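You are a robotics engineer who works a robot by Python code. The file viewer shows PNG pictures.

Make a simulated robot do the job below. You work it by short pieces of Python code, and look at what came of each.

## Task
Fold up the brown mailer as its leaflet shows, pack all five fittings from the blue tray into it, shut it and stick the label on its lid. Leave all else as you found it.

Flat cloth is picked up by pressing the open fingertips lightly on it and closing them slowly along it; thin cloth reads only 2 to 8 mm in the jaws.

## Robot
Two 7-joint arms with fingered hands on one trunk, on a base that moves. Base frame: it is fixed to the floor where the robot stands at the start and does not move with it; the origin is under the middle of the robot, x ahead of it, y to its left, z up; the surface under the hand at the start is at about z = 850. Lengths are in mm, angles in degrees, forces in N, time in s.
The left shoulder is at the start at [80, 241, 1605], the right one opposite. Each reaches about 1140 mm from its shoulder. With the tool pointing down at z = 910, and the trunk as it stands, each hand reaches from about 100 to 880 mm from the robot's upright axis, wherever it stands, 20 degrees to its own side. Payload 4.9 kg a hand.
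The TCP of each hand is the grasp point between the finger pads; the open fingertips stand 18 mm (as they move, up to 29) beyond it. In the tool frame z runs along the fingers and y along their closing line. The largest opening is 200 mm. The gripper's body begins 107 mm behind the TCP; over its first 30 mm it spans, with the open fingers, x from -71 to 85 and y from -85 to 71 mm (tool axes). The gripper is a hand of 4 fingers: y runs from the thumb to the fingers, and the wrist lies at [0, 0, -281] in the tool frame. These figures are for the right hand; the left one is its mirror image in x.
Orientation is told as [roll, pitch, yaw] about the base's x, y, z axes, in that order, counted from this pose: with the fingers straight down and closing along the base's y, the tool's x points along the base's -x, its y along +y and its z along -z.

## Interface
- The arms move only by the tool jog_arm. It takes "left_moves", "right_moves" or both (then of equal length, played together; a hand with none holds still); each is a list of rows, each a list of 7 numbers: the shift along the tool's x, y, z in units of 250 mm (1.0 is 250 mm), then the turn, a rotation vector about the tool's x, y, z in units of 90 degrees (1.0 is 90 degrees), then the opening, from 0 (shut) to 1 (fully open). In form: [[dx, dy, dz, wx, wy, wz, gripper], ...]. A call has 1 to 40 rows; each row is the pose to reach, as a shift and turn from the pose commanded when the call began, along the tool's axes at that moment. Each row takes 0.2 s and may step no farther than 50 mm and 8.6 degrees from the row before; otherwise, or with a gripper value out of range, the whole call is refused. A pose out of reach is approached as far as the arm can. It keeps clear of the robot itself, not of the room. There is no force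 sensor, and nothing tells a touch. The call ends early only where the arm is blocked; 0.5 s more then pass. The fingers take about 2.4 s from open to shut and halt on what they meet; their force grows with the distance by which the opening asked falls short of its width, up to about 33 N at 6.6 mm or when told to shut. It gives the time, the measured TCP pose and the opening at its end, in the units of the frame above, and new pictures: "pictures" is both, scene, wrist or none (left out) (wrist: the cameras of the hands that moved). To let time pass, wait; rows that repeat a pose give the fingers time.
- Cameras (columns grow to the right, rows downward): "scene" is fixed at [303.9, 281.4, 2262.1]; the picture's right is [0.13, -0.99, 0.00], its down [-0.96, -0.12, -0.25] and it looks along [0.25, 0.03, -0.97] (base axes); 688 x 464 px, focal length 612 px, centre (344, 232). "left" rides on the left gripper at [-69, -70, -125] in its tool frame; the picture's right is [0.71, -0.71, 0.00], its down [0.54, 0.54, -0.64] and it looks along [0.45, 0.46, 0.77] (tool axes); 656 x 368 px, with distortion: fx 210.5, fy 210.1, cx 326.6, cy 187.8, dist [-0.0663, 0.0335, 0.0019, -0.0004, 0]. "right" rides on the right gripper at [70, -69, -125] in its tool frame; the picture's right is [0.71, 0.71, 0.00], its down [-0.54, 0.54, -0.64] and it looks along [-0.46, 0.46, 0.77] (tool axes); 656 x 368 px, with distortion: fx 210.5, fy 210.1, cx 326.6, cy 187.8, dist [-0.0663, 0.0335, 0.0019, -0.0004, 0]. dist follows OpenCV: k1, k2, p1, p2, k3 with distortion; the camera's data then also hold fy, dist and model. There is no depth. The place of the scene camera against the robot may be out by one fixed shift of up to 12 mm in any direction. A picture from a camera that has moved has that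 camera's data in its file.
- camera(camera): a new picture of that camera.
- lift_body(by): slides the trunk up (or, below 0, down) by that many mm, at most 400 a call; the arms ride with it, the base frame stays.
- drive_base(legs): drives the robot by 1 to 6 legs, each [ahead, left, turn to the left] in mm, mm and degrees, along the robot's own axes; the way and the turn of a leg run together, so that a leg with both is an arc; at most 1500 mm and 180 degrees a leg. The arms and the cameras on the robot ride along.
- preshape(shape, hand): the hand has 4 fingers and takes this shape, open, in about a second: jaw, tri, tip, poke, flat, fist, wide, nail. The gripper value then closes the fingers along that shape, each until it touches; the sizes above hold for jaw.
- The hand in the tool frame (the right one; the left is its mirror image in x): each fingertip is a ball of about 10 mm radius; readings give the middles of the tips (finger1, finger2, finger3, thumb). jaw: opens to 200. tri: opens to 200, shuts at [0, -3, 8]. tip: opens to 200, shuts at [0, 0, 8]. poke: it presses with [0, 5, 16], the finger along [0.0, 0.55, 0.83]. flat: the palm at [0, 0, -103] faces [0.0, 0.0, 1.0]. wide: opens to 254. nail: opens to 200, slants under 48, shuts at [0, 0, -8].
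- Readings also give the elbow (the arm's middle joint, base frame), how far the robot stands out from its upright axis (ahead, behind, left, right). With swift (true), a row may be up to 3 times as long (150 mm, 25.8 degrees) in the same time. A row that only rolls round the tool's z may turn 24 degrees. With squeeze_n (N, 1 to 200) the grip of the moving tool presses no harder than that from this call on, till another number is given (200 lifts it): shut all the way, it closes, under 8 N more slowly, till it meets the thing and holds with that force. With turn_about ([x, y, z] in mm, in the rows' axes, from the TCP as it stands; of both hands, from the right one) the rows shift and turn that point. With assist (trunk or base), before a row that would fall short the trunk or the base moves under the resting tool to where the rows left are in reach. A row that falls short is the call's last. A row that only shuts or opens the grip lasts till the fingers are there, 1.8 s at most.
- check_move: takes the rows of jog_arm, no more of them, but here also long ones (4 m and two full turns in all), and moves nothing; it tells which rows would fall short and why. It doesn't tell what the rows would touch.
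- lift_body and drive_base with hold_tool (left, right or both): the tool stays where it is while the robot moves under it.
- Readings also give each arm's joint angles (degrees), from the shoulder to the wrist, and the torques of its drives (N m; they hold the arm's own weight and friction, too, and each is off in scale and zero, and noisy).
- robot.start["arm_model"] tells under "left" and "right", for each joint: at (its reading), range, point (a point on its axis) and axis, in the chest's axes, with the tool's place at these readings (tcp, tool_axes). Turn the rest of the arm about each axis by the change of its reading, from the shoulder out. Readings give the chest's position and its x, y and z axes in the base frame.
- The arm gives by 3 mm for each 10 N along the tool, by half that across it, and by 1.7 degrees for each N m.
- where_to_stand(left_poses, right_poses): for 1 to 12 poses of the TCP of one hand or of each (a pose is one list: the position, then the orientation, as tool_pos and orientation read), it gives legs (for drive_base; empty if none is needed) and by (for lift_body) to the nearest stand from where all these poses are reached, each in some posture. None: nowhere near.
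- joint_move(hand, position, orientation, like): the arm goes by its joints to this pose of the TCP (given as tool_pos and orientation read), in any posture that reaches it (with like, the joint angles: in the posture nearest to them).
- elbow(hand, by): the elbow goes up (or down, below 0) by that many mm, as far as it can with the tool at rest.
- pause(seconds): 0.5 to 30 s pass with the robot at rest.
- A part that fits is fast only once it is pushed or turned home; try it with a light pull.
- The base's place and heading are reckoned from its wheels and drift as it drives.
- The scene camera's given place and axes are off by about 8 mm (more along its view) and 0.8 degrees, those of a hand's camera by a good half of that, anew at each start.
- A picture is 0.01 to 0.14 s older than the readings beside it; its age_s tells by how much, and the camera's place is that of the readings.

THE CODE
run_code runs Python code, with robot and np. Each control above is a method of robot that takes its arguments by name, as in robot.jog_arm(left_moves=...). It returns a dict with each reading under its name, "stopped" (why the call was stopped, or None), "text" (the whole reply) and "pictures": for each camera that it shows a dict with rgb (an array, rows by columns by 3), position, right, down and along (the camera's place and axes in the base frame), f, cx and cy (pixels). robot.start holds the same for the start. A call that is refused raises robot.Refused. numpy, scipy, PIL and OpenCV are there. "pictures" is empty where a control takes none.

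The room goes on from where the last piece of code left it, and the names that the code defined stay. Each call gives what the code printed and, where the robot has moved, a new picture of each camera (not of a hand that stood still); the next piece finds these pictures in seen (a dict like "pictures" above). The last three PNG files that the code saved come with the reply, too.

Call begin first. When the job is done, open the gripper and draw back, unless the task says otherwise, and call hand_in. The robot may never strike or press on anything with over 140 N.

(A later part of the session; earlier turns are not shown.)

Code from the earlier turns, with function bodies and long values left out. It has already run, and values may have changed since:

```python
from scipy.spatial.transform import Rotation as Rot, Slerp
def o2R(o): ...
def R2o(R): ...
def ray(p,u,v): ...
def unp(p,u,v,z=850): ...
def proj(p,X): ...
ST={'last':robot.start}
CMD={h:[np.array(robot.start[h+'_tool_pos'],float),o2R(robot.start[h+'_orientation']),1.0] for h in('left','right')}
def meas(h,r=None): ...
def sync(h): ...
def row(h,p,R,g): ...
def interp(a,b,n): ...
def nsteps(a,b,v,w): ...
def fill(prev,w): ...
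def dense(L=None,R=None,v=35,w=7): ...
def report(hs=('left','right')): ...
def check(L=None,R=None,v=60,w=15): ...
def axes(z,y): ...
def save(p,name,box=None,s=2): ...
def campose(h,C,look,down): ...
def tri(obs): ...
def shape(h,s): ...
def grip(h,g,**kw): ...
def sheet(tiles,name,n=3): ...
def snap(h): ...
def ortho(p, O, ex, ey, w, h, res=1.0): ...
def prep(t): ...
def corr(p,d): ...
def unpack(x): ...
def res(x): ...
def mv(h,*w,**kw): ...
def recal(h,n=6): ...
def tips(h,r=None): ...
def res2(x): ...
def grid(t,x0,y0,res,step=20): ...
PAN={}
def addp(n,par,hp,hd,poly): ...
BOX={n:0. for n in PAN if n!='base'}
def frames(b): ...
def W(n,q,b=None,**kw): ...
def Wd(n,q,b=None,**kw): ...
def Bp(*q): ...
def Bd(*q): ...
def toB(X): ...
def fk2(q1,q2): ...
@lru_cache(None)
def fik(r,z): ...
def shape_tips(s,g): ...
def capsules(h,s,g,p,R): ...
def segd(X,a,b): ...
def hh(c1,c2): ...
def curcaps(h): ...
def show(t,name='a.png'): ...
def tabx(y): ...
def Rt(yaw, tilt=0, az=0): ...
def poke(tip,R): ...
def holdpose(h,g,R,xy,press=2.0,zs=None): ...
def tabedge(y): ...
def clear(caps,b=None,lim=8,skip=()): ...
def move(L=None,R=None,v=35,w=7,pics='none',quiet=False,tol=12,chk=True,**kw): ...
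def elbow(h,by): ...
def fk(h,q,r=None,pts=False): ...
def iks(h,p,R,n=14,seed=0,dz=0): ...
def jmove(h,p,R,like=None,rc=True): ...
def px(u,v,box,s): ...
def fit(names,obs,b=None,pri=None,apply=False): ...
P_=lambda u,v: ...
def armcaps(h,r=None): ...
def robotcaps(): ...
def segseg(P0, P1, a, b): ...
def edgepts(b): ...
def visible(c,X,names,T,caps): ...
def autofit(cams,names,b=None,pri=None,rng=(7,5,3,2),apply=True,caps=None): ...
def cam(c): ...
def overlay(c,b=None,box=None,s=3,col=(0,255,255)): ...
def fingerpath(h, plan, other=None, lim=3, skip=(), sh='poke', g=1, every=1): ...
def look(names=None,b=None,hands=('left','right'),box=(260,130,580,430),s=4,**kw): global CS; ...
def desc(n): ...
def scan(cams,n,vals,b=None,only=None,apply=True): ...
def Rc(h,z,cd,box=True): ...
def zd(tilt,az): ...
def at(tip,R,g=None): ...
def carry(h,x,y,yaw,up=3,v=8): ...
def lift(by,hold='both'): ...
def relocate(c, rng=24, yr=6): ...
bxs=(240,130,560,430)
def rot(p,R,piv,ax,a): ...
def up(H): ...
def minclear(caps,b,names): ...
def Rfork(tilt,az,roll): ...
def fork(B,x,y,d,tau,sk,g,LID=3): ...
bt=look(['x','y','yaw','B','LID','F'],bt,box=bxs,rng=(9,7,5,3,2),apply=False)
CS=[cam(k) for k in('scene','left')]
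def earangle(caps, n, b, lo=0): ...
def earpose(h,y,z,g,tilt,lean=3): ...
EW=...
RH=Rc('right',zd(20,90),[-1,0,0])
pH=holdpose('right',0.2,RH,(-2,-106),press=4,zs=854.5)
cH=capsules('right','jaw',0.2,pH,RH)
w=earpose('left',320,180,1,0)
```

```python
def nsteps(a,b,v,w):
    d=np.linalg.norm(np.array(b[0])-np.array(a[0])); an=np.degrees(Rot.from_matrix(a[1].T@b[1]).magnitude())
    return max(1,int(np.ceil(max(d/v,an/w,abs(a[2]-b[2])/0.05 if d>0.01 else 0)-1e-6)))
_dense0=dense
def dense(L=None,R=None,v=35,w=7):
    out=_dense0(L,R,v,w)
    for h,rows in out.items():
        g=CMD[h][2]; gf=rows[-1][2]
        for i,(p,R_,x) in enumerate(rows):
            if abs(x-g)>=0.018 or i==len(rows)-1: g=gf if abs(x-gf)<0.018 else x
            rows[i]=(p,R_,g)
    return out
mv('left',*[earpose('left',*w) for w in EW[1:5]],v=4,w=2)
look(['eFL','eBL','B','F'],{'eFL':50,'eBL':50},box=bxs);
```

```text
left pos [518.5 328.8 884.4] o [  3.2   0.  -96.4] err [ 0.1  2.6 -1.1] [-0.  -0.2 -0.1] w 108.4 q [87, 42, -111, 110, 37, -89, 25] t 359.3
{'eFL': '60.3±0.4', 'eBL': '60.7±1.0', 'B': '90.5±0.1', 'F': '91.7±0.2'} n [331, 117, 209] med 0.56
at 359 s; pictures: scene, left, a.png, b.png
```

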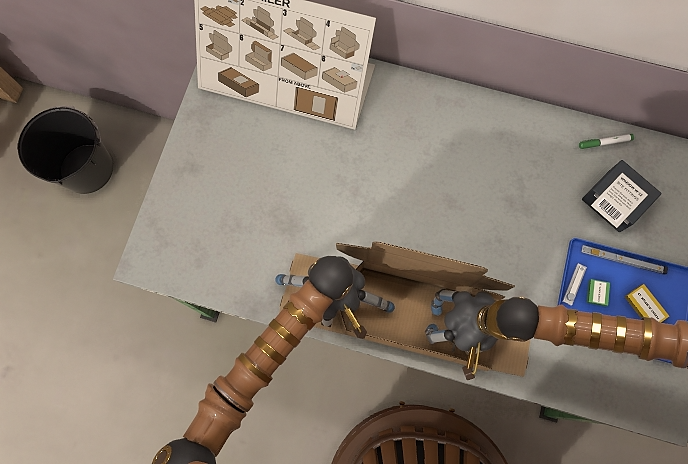

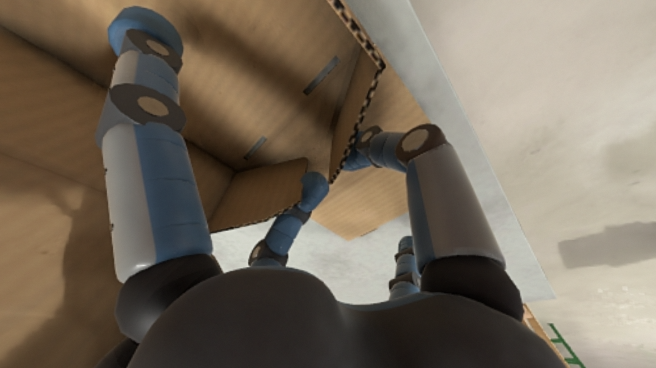

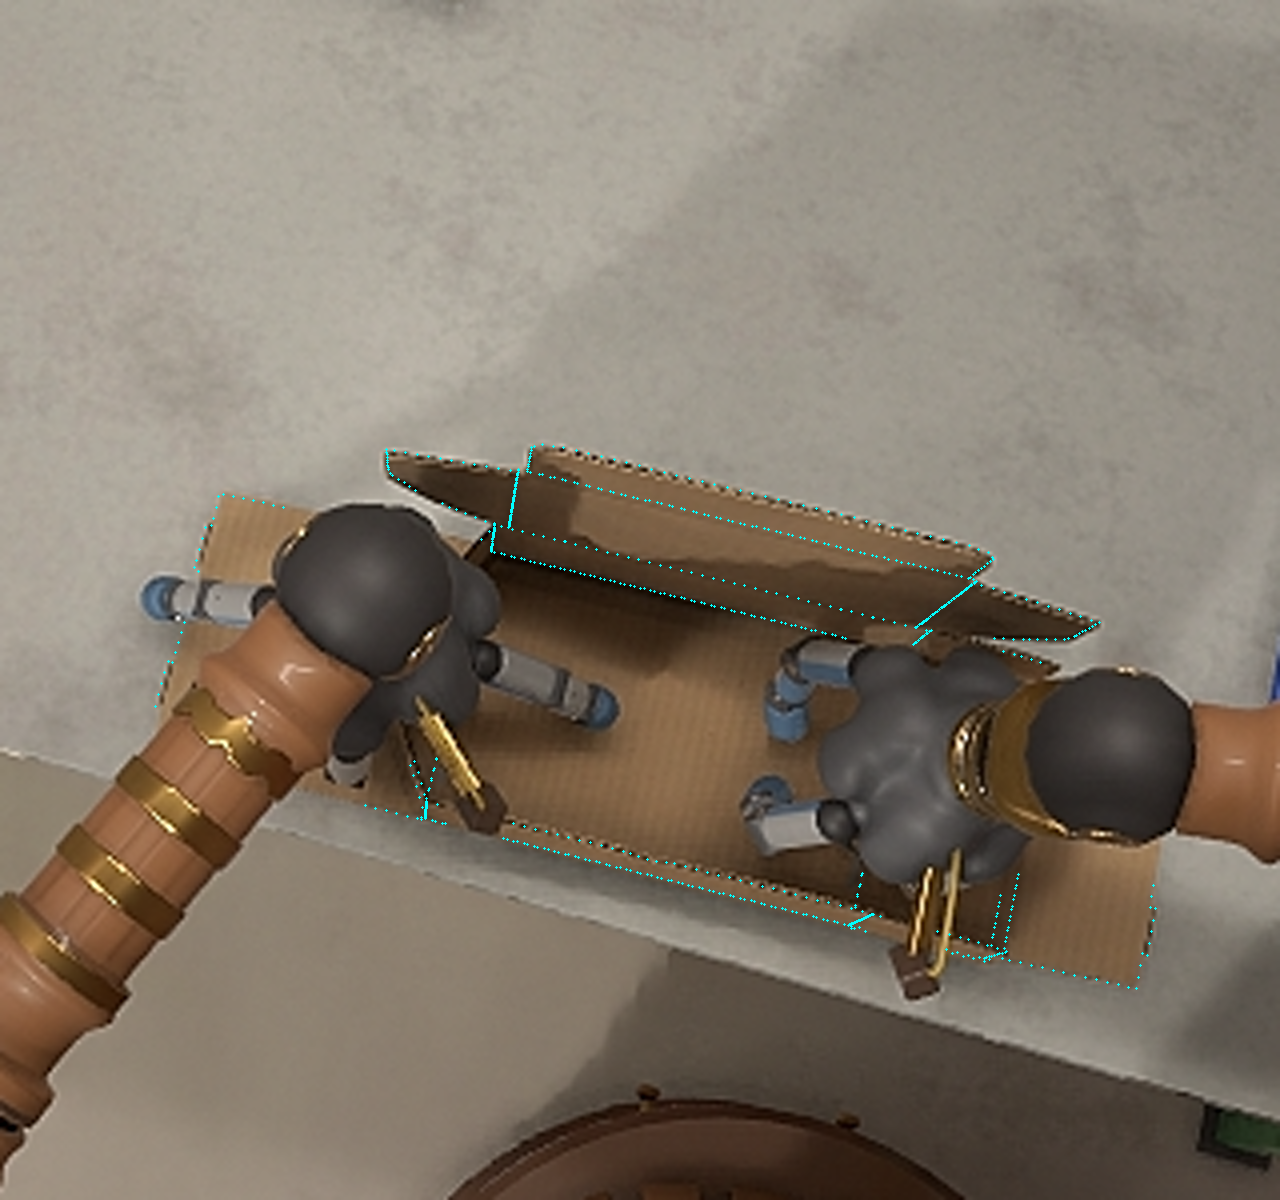

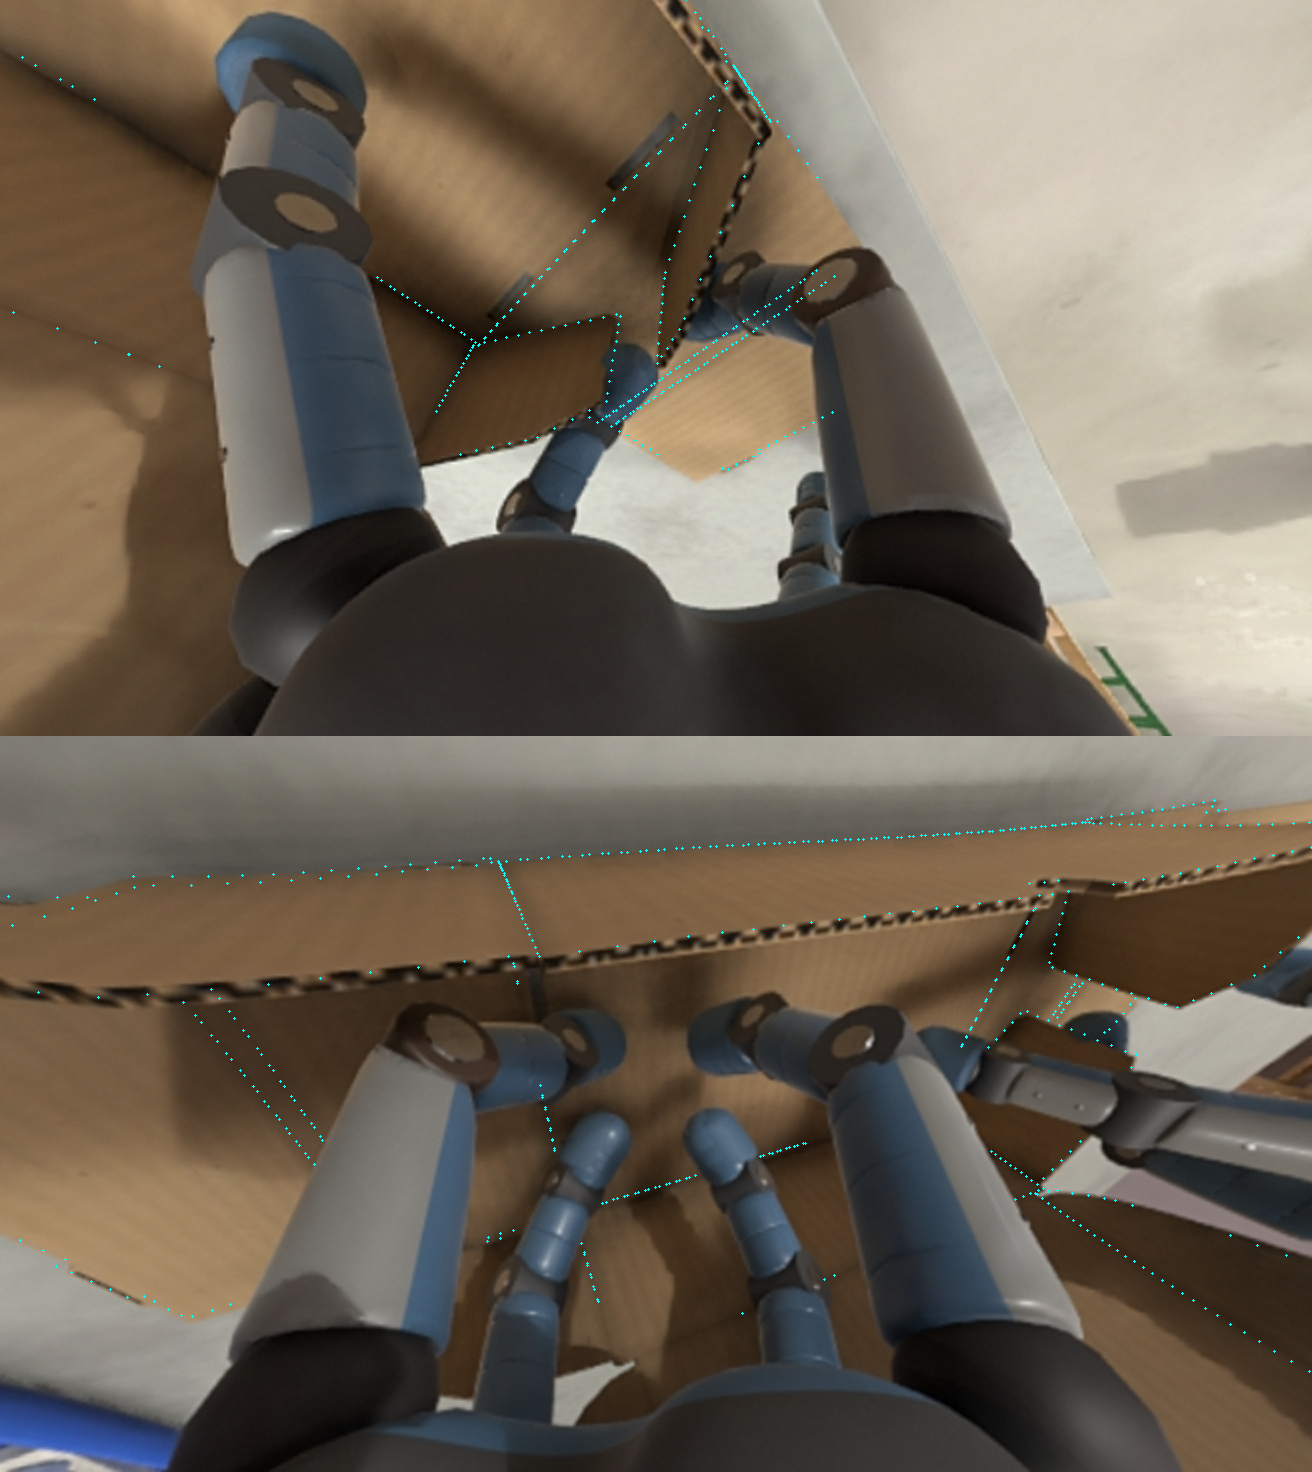

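```python
print(ST['last']['left_fingertips'],ST['last']['left_gripper_width'],CMD['left'][2]); print(toB(tips('left')).round())
r=robot.pause(seconds=0.5); ST['last']=r; print(r['left_fingertips'],r['left_gripper_width'])
```

```text
[[-124.6, 0.2, 2.0], [1.4, 10.0, -1.0], [129.5, -0.2, 1.0], [-0.5, -24.2, 2.1]] 108.4 0.34
[[  0.  46.  31.]
 [ 10. 172.  34.]
 [  1. 300.  32.]
 [-24. 170.  29.]]
[[-114.2, 0.4, 6.8], [0.7, 4.7, -7.3], [120.0, -0.5, 3.9], [-0.8, -16.4, -1.2]] 35.9
at 360 s; pictures: scene, left
```

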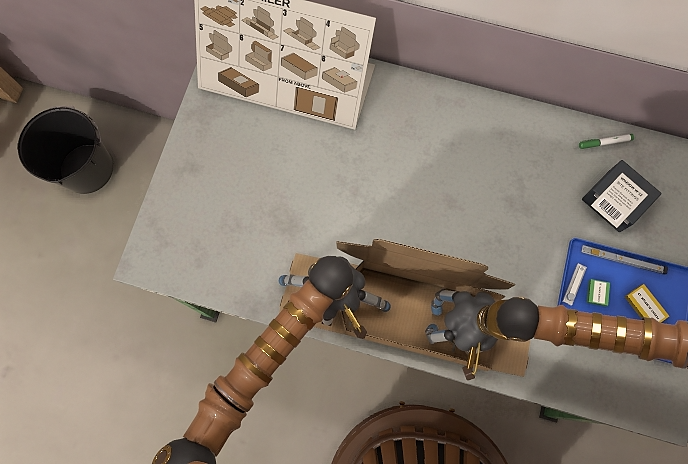

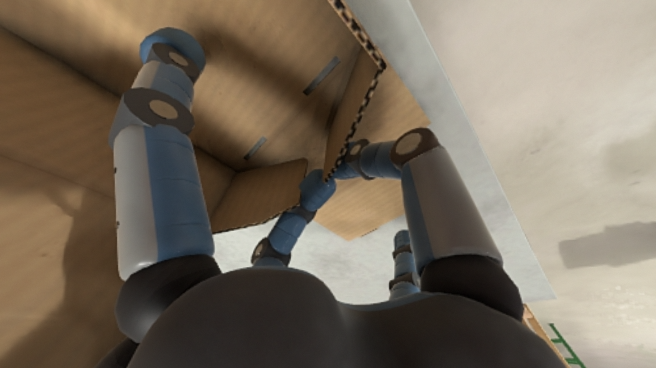

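```python
def gset(h,g,**kw):
    mv(h,(None,None,g),(None,None,g),quiet=True,**kw); print(h,'tips',np.round(ST['last'][h+'_fingertips']).astype(int).tolist())
gset('left',0.40)
gset('left',0.40)
mv('left',earpose('left',200,35,0.40,5),v=8,w=3); gset('left',0.30)
for w in [(165,38,.3,8),(150,48,.3,13),(138,55,.3,17)]:
    p,R,g=earpose('left',*w); cp=capsules('left','tip',g,p,R); print(w,earangle(cp,'eFL',BOX),earangle(cp,'eBL',BOX),clear(cp,{**BOX,'eFL':130,'eBL':130},7))
look(['eFL','eBL','B','F'],{'eFL':38,'eBL':38},box=bxs);
```

```text
left tips [[-136, 1, -5], [2, 29, 1], [136, 0, -5], [-1, -34, 3]]
left tips [[-135, 0, -4], [1, 38, 7], [134, 0, -3], [0, -38, 7]]
left pos [521.3 358.1 895.7] o [  3.3  -4.8 -96.7] err [-0.7 -0.6  1.2] [ 0.2 -0.3 -0.1] w 79.7 q [90, 43, -108, 109, 44, -87, 19] t 364.4
left tips [[-147, 0, -14], [0, 40, 8], [144, 0, -11], [-1, -39, 8]]
(165, 38, 0.3, 8) (np.float64(56.0), 'thtip') (np.float64(54.0), 'f2tip') {'f2a/WL': 4.9}
(150, 48, 0.3, 13) (np.float64(70.0), 'thtip') (np.float64(70.0), 'f2tip') {'f2a/WL': -2.3, 'f2b/WL': -1.3}
(138, 55, 0.3, 17) (np.float64(86.0), 'thtip') (np.float64(86.0), 'f2tip') {'f2a/WL': -3.6, 'f2b/WL': -2.6}
{'eFL': '36.9±0.4', 'eBL': '35.4±1.0', 'B': '87.7±0.1', 'F': '91.7±0.3'} n [334, 108, 217] med 0.63
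at 366 s; pictures: scene, left, a.png, b.png
```

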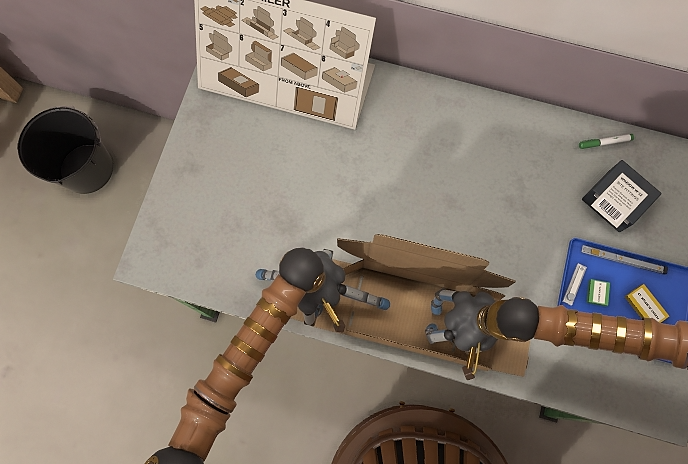

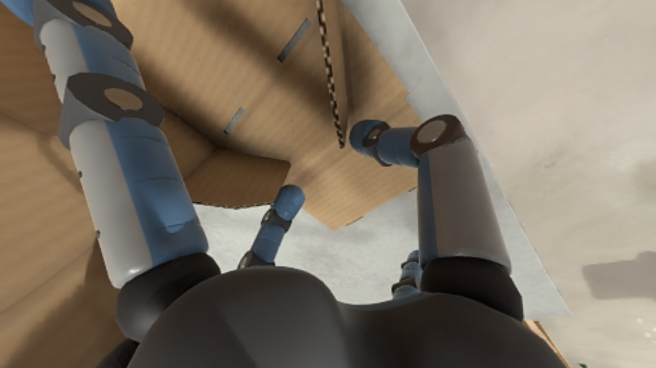

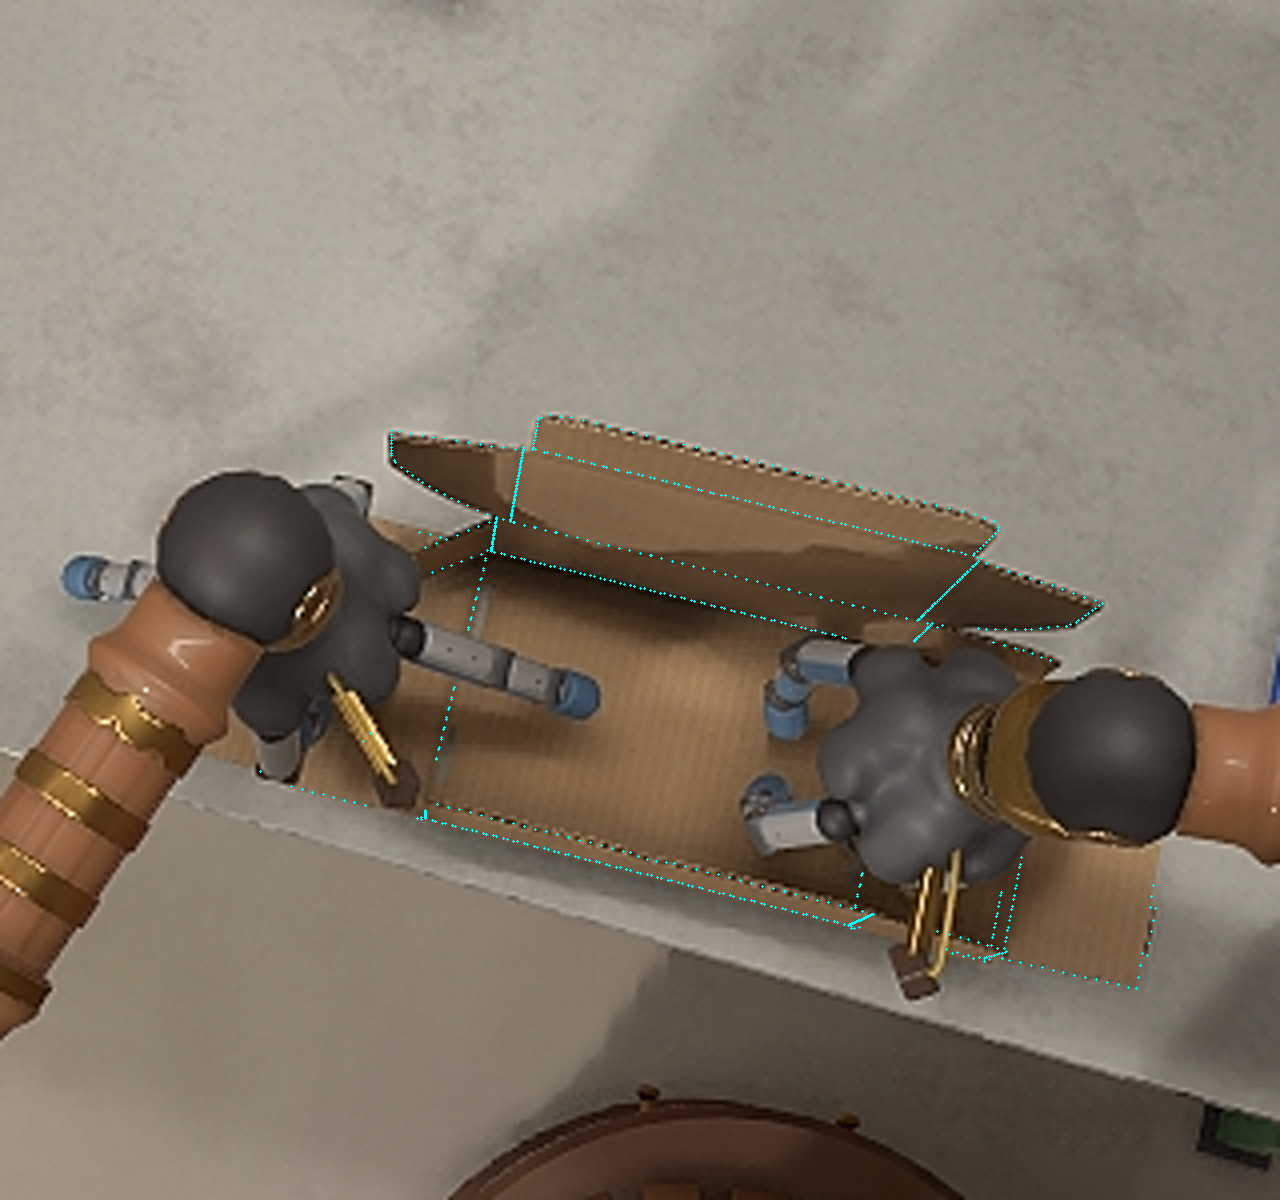

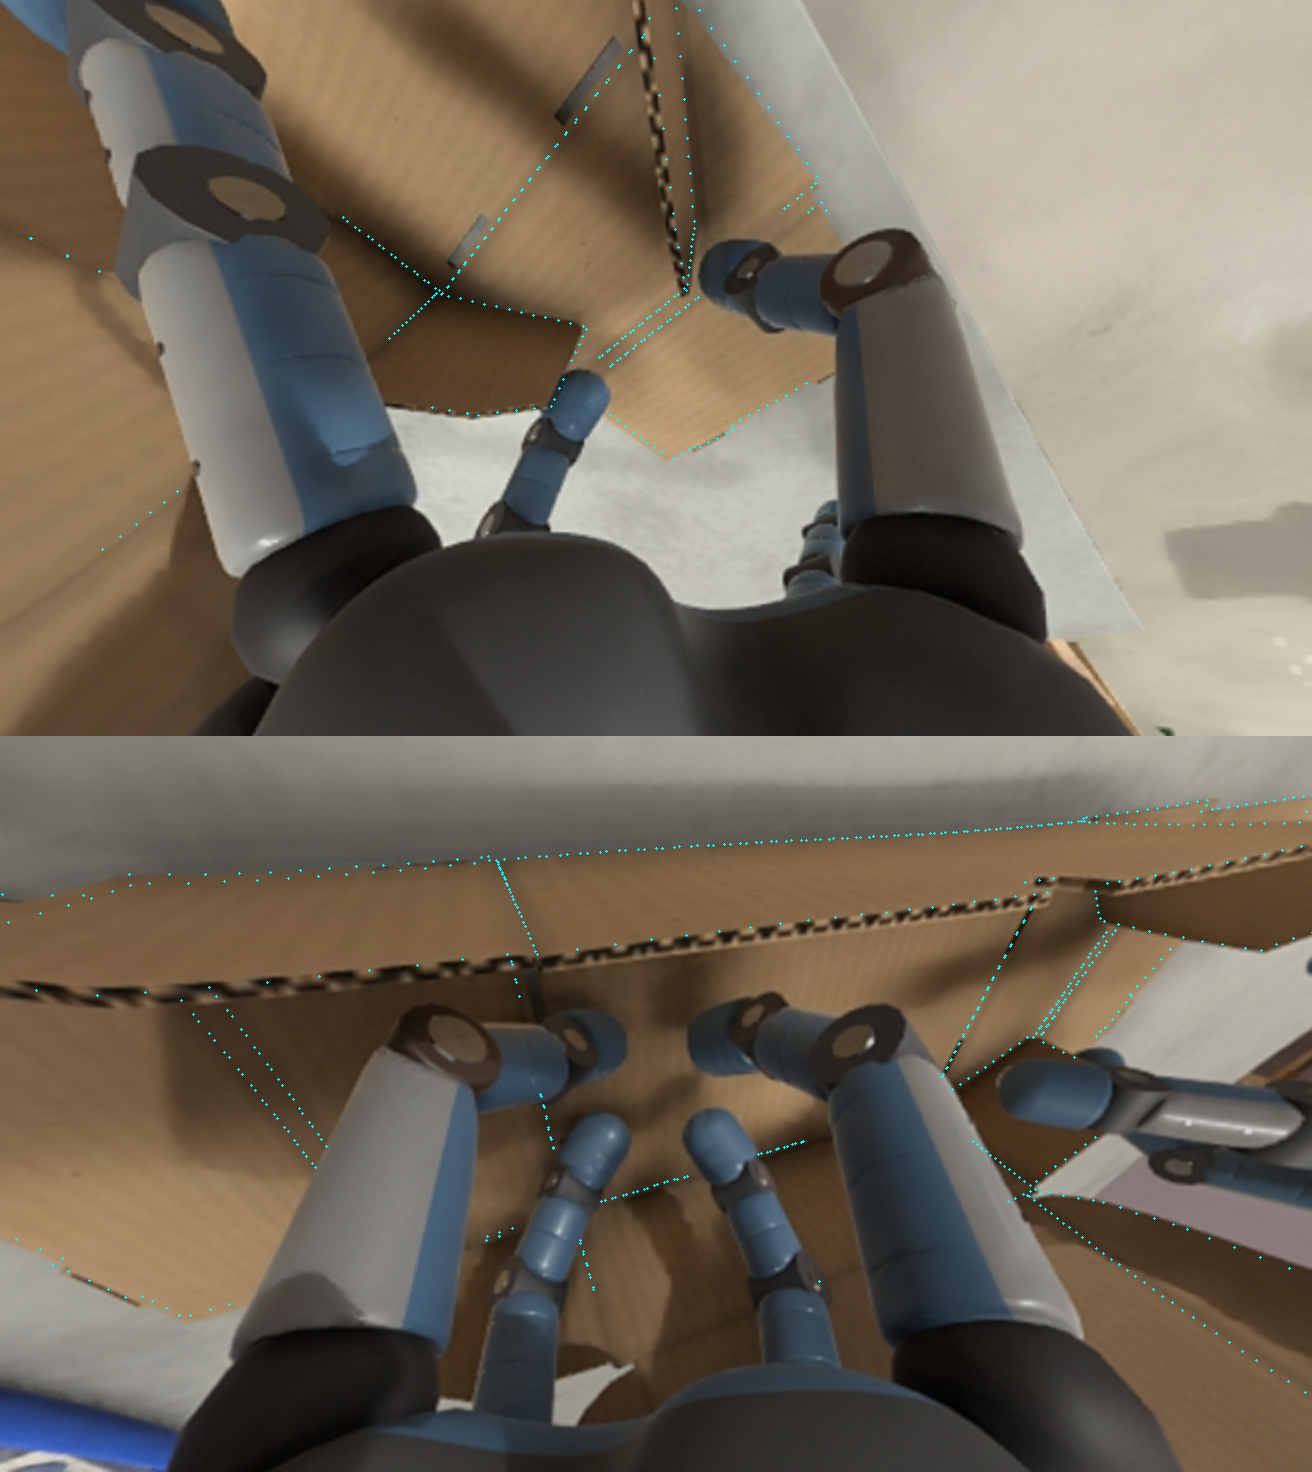

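```python
gset('left',0.37)
mv('left',earpose('left',180,28,0.37,4),earpose('left',143,28,0.37,4),v=4)
robot.pause(seconds=3)
look(['eFL','eBL','B','F'],{'eFL':78,'eBL':78},box=bxs)
mv('left',earpose('left',192,40,0.37,8),v=8); gset('left',0.17)
look(['eFL','eBL','B','F'],{'eFL':54,'eBL':54},box=bxs);
```

```text
left tips [[-147, 0, -14], [0, 47, 8], [146, -1, -13], [0, -46, 8]]
left pos [514.4 303.6 888. ] o [  3.3  -3.9 -96.8] err [-1.3  1.7  0.5] [ 0.1 -0.3 -0.3] w 74.7 q [87, 41, -111, 111, 39, -88, 25] t 370.1
{'eFL': '75.7±0.5', 'eBL': '77.0±0.7', 'B': '85.4±0.1', 'F': '92.5±0.2'} n [336, 133, 214] med 0.71
left pos [521.3 352.3 899.2] o [  3.2  -7.9 -96.8] err [ 0.1  1.1 -0.2] [ 0.1 -0.2 -0.1] w 73.2 q [90, 43, -107, 108, 47, -87, 18] t 375.1
left tips [[-148, 0, -14], [1, 25, 8], [147, 0, -13], [0, -26, 8]]
{'eFL': '52.1±0.4', 'eBL': '50.3±0.8', 'B': '85.4±0.1', 'F': '92.3±0.3'} n [361, 112, 218] med 0.82
at 377 s; pictures: scene, left, a.png, b.png
```

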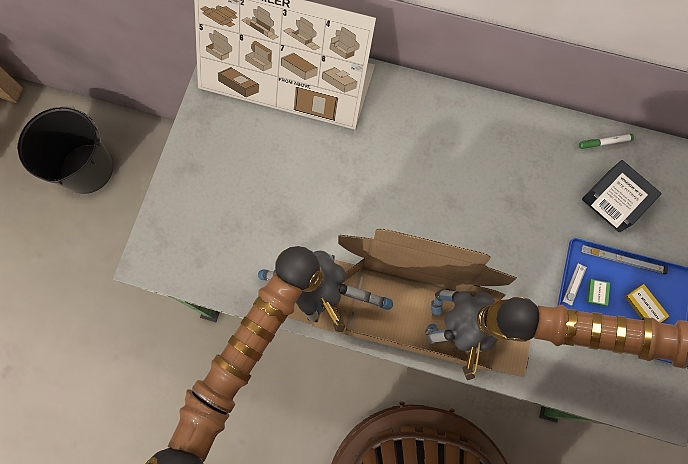

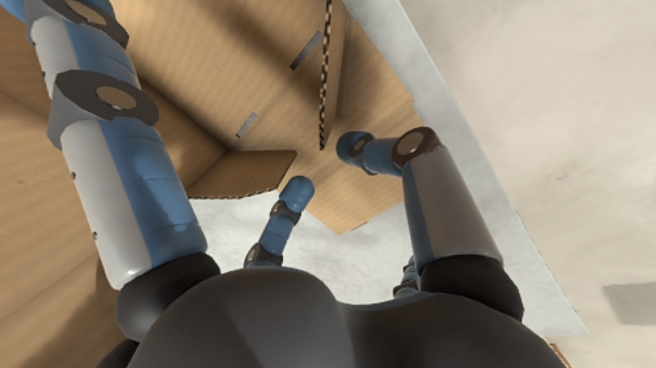

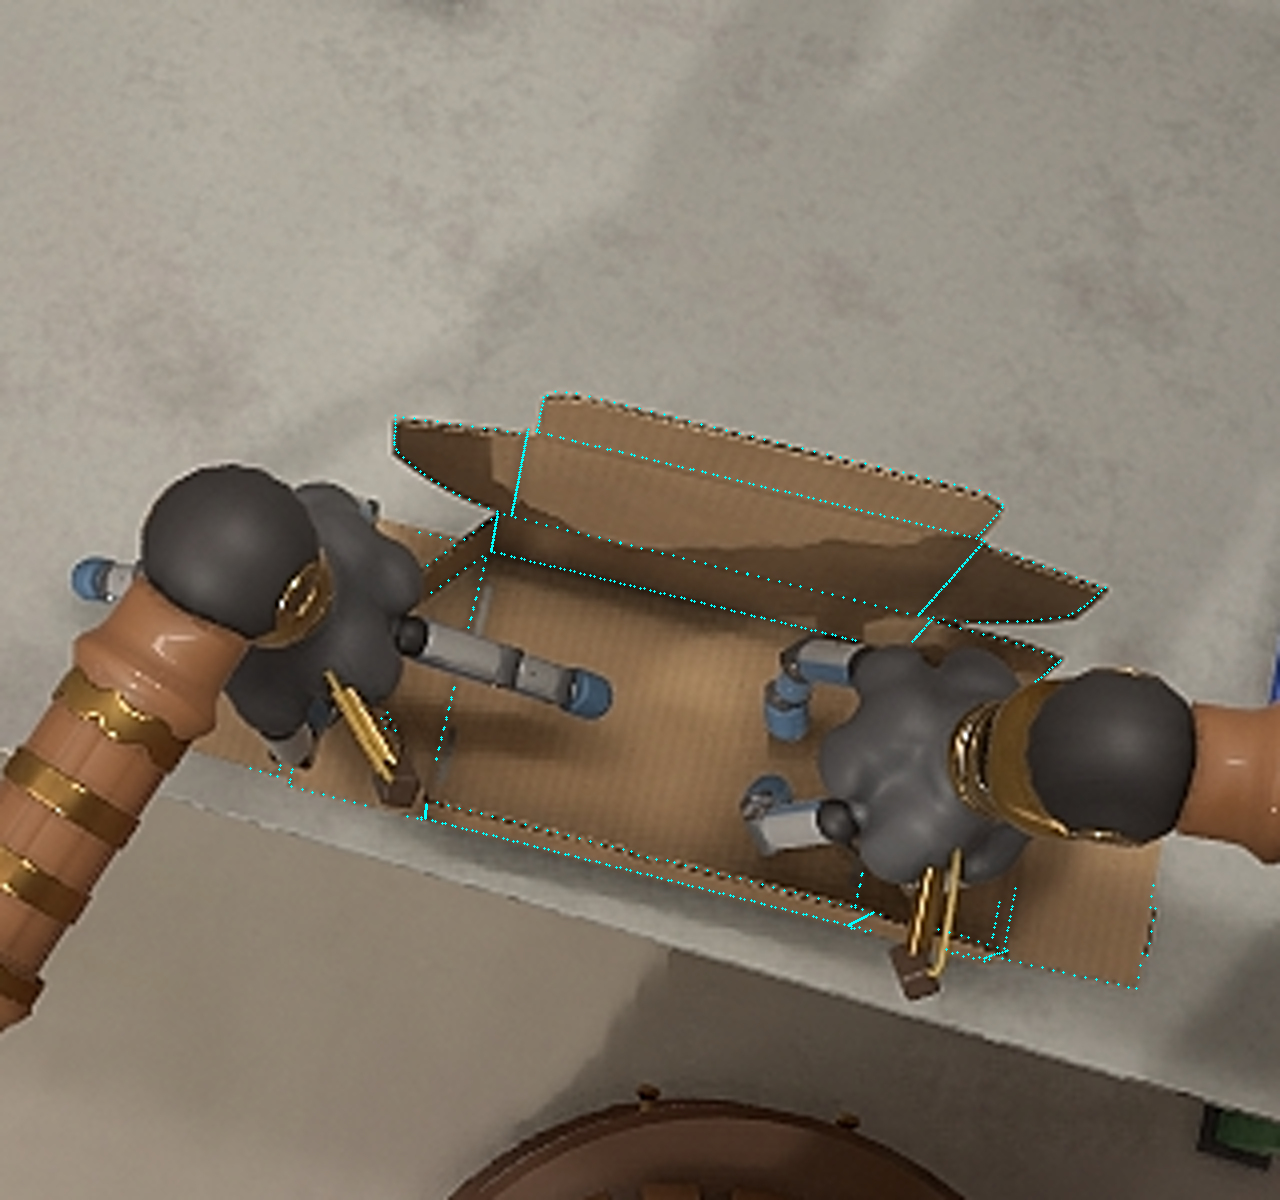

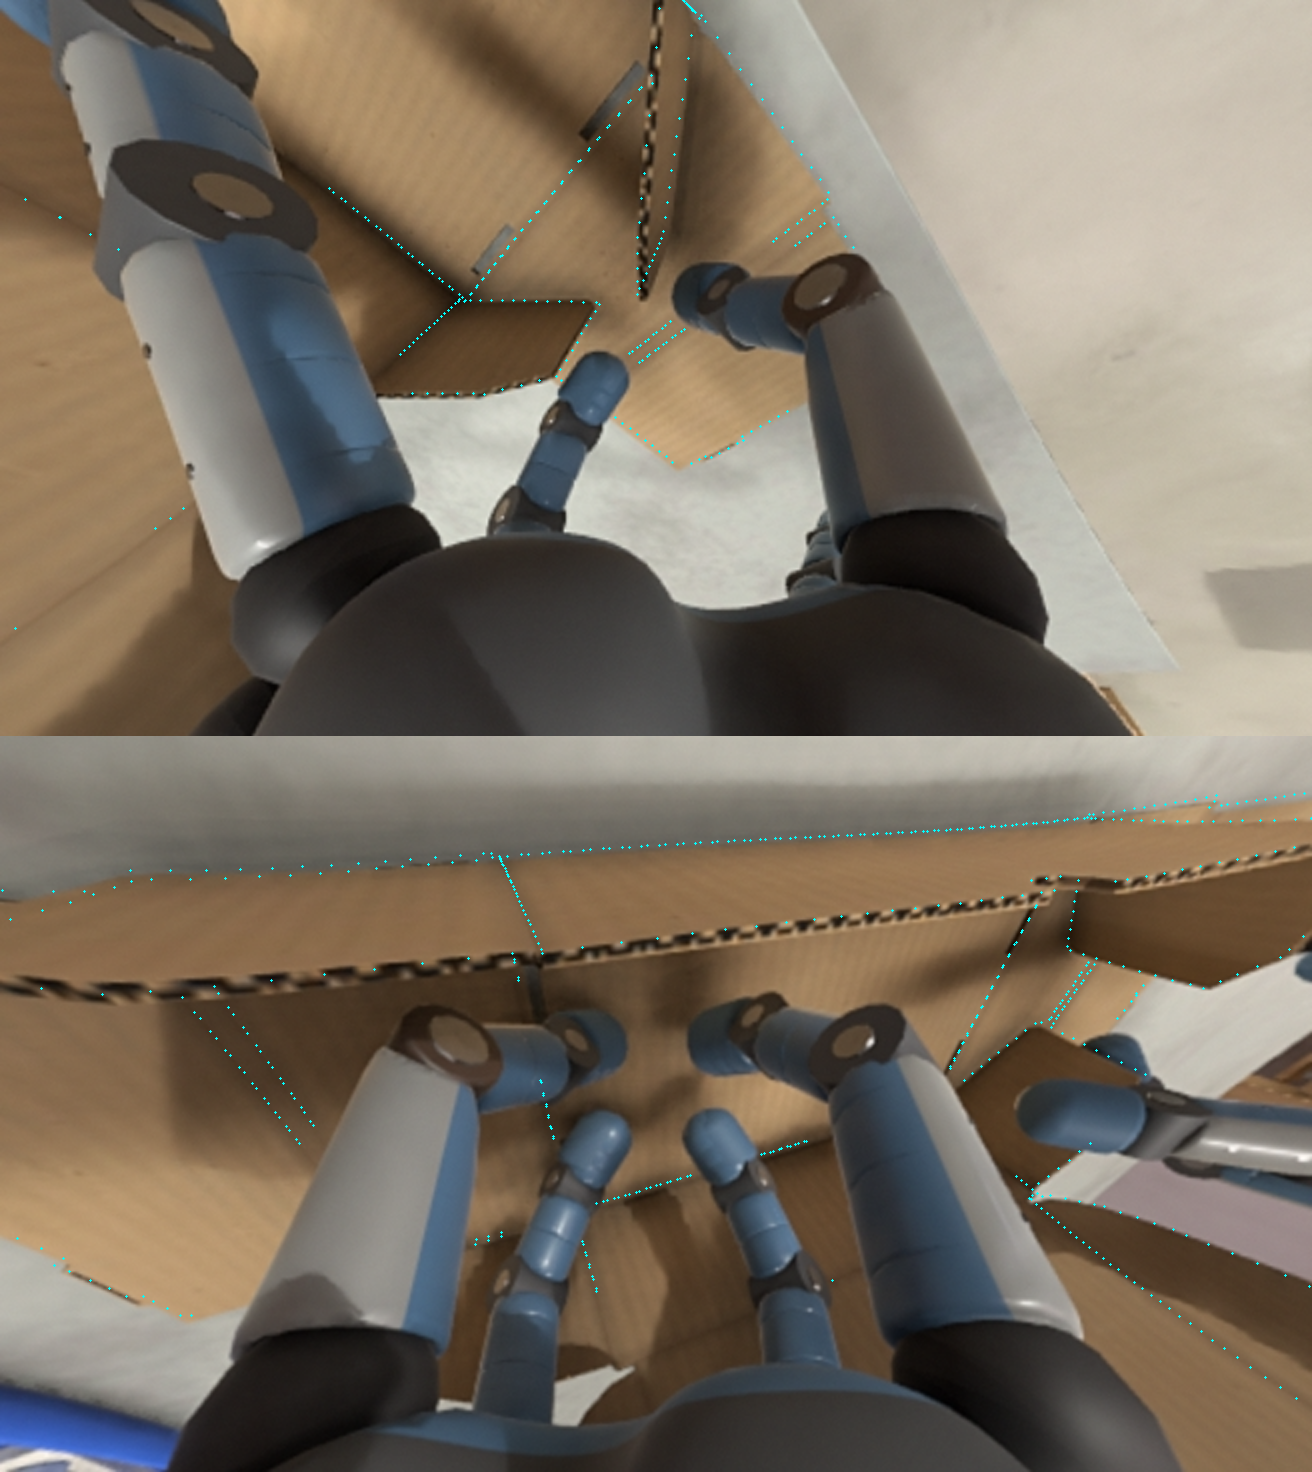

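```python
mv('left',*[earpose('left',y,z,0.17,t) for y,z,t in [(170,42,9),(150,50,12),(135,56,16),(118,56,17)]],v=4,w=2)
look(['eFL','eBL','B','F'],{'eFL':112,'eBL':112},box=bxs);
```

```text
left pos [512.4 278.9 916.1] o [  3.1 -16.6 -97.3] err [-0.8  0.1  1. ] [ 0.4 -0.  -0.1] w 33.0 q [90, 39, -106, 111, 52, -88, 19] t 381.4
{'eFL': '107.2±0.6', 'eBL': '106.3±0.5', 'B': '82.2±0.1', 'F': '90.4±0.2'} n [322, 135, 207] med 0.74
at 381 s; pictures: scene, left, a.png, b.png
```

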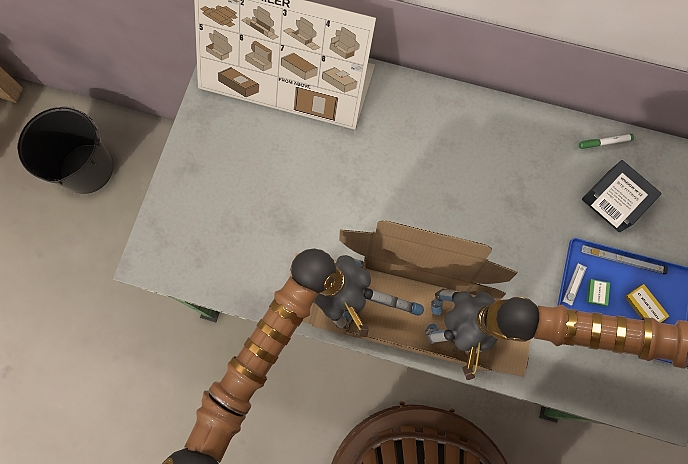

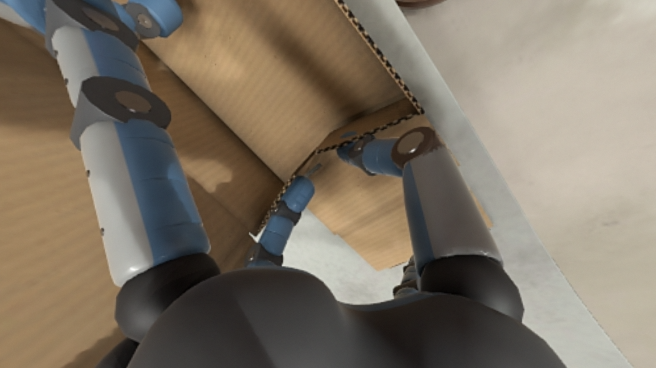

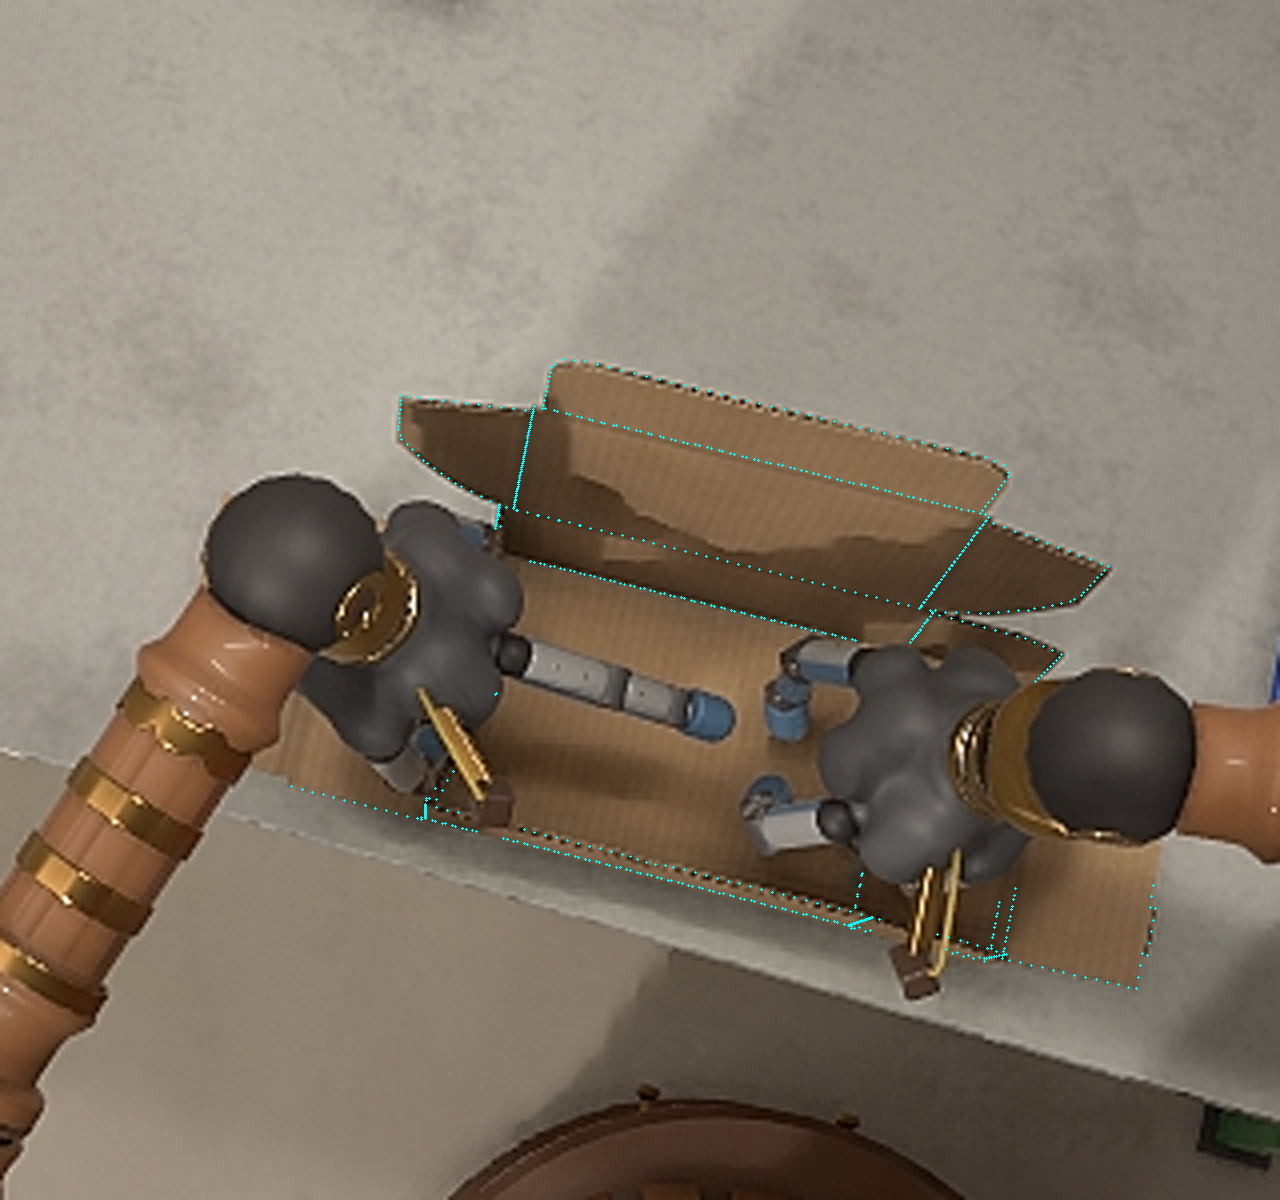

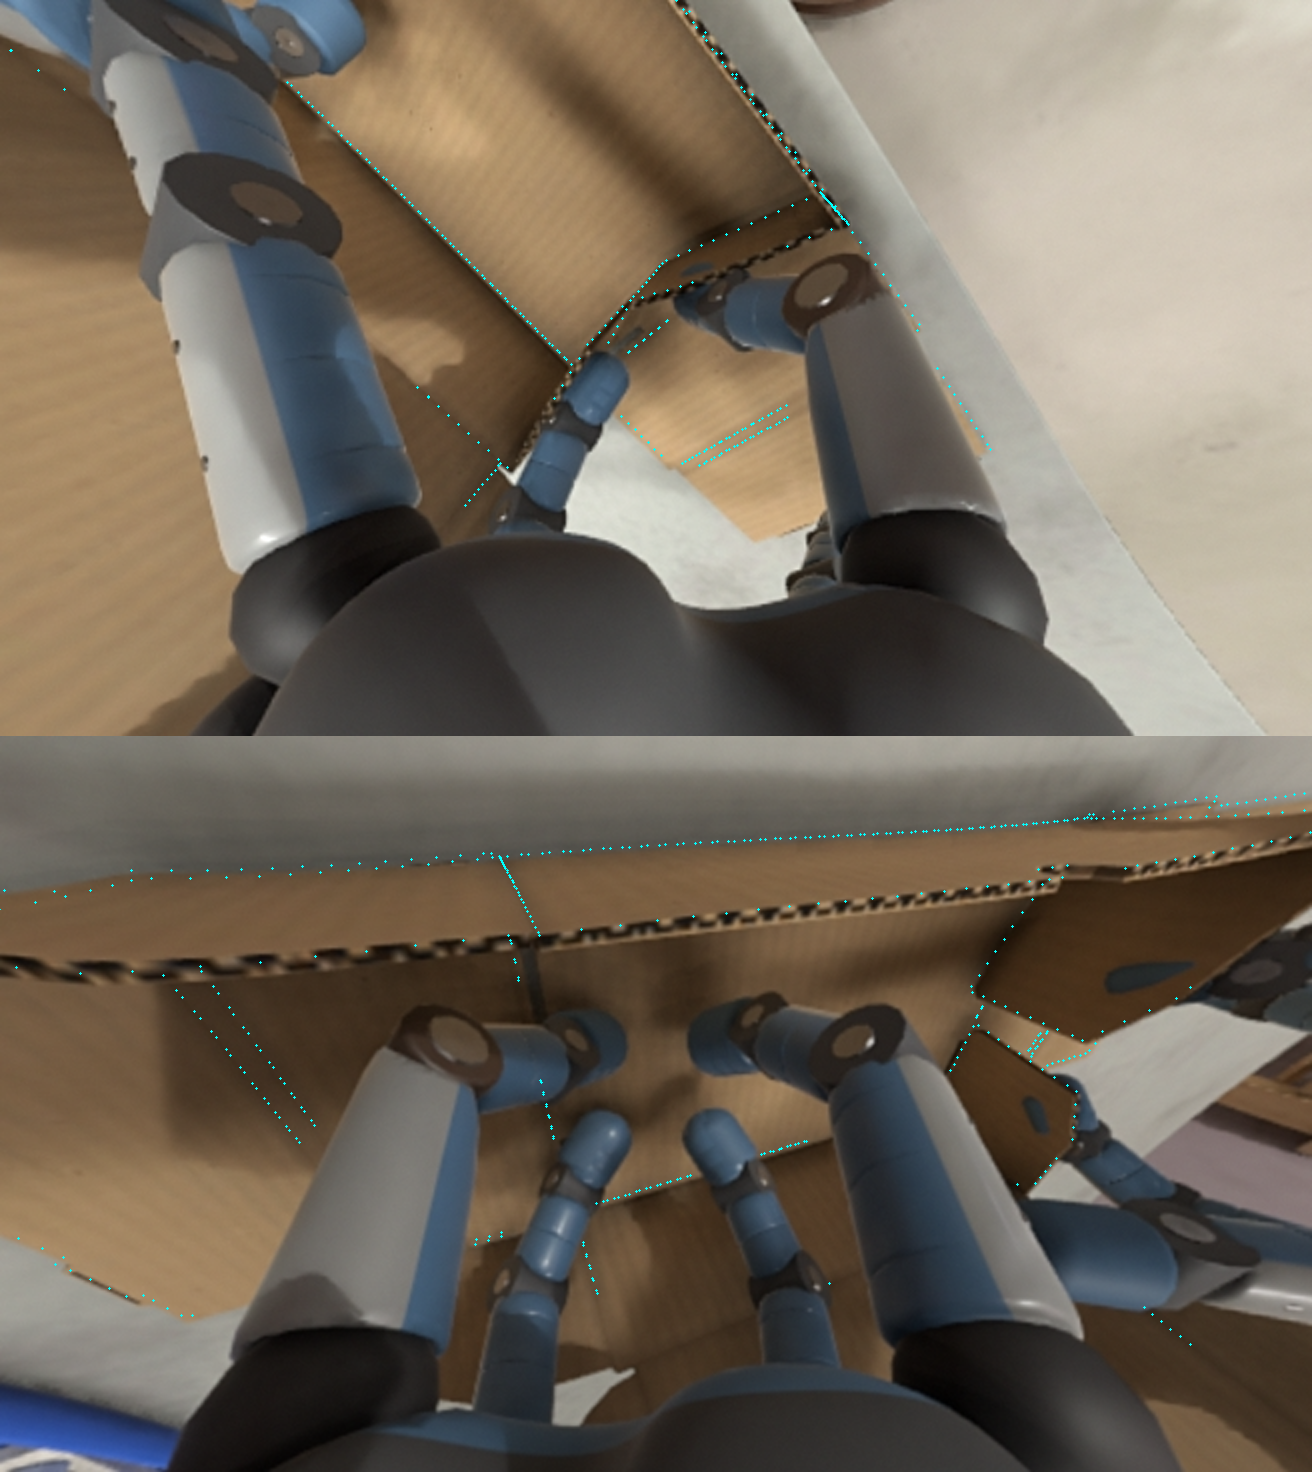

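```python
mv('left',earpose('left',111,56,0.17,17),v=3)
robot.pause(seconds=4)
look(['eFL','eBL','B','F'],{'eFL':114,'eBL':114},box=bxs)
mv('left',earpose('left',135,56,0.17,16),earpose('left',190,58,0.17,12),v=8)
look(['eFL','eBL','B','F'],{'eFL':88,'eBL':88,'B':84},box=bxs);
```

```text
left pos [511.1 273.5 915.3] o [  3.  -16.7 -97.3] err [-1.4  1.6  0.2] [ 0.3  0.1 -0.1] w 35.5 q [90, 39, -107, 111, 52, -88, 20] t 382.5
{'eFL': '115.6±0.5', 'eBL': '114.7±0.4', 'B': '82.0±0.1', 'F': '89.7±0.2'} n [331, 138, 208] med 0.76
left pos [520.9 350.6 917.4] o [  3.4 -11.7 -97.2] err [-0.1  0.9  0.1] [ 0.2 -0.4 -0.2] w 34.3 q [91, 43, -105, 109, 52, -87, 16] t 389.1
{'eFL': '86.9±0.5', 'eBL': '85.1±0.6', 'B': '81.7±0.1', 'F': '89.0±0.3'} n [400, 138, 222] med 0.96
at 389 s; pictures: scene, left, a.png, b.png
```

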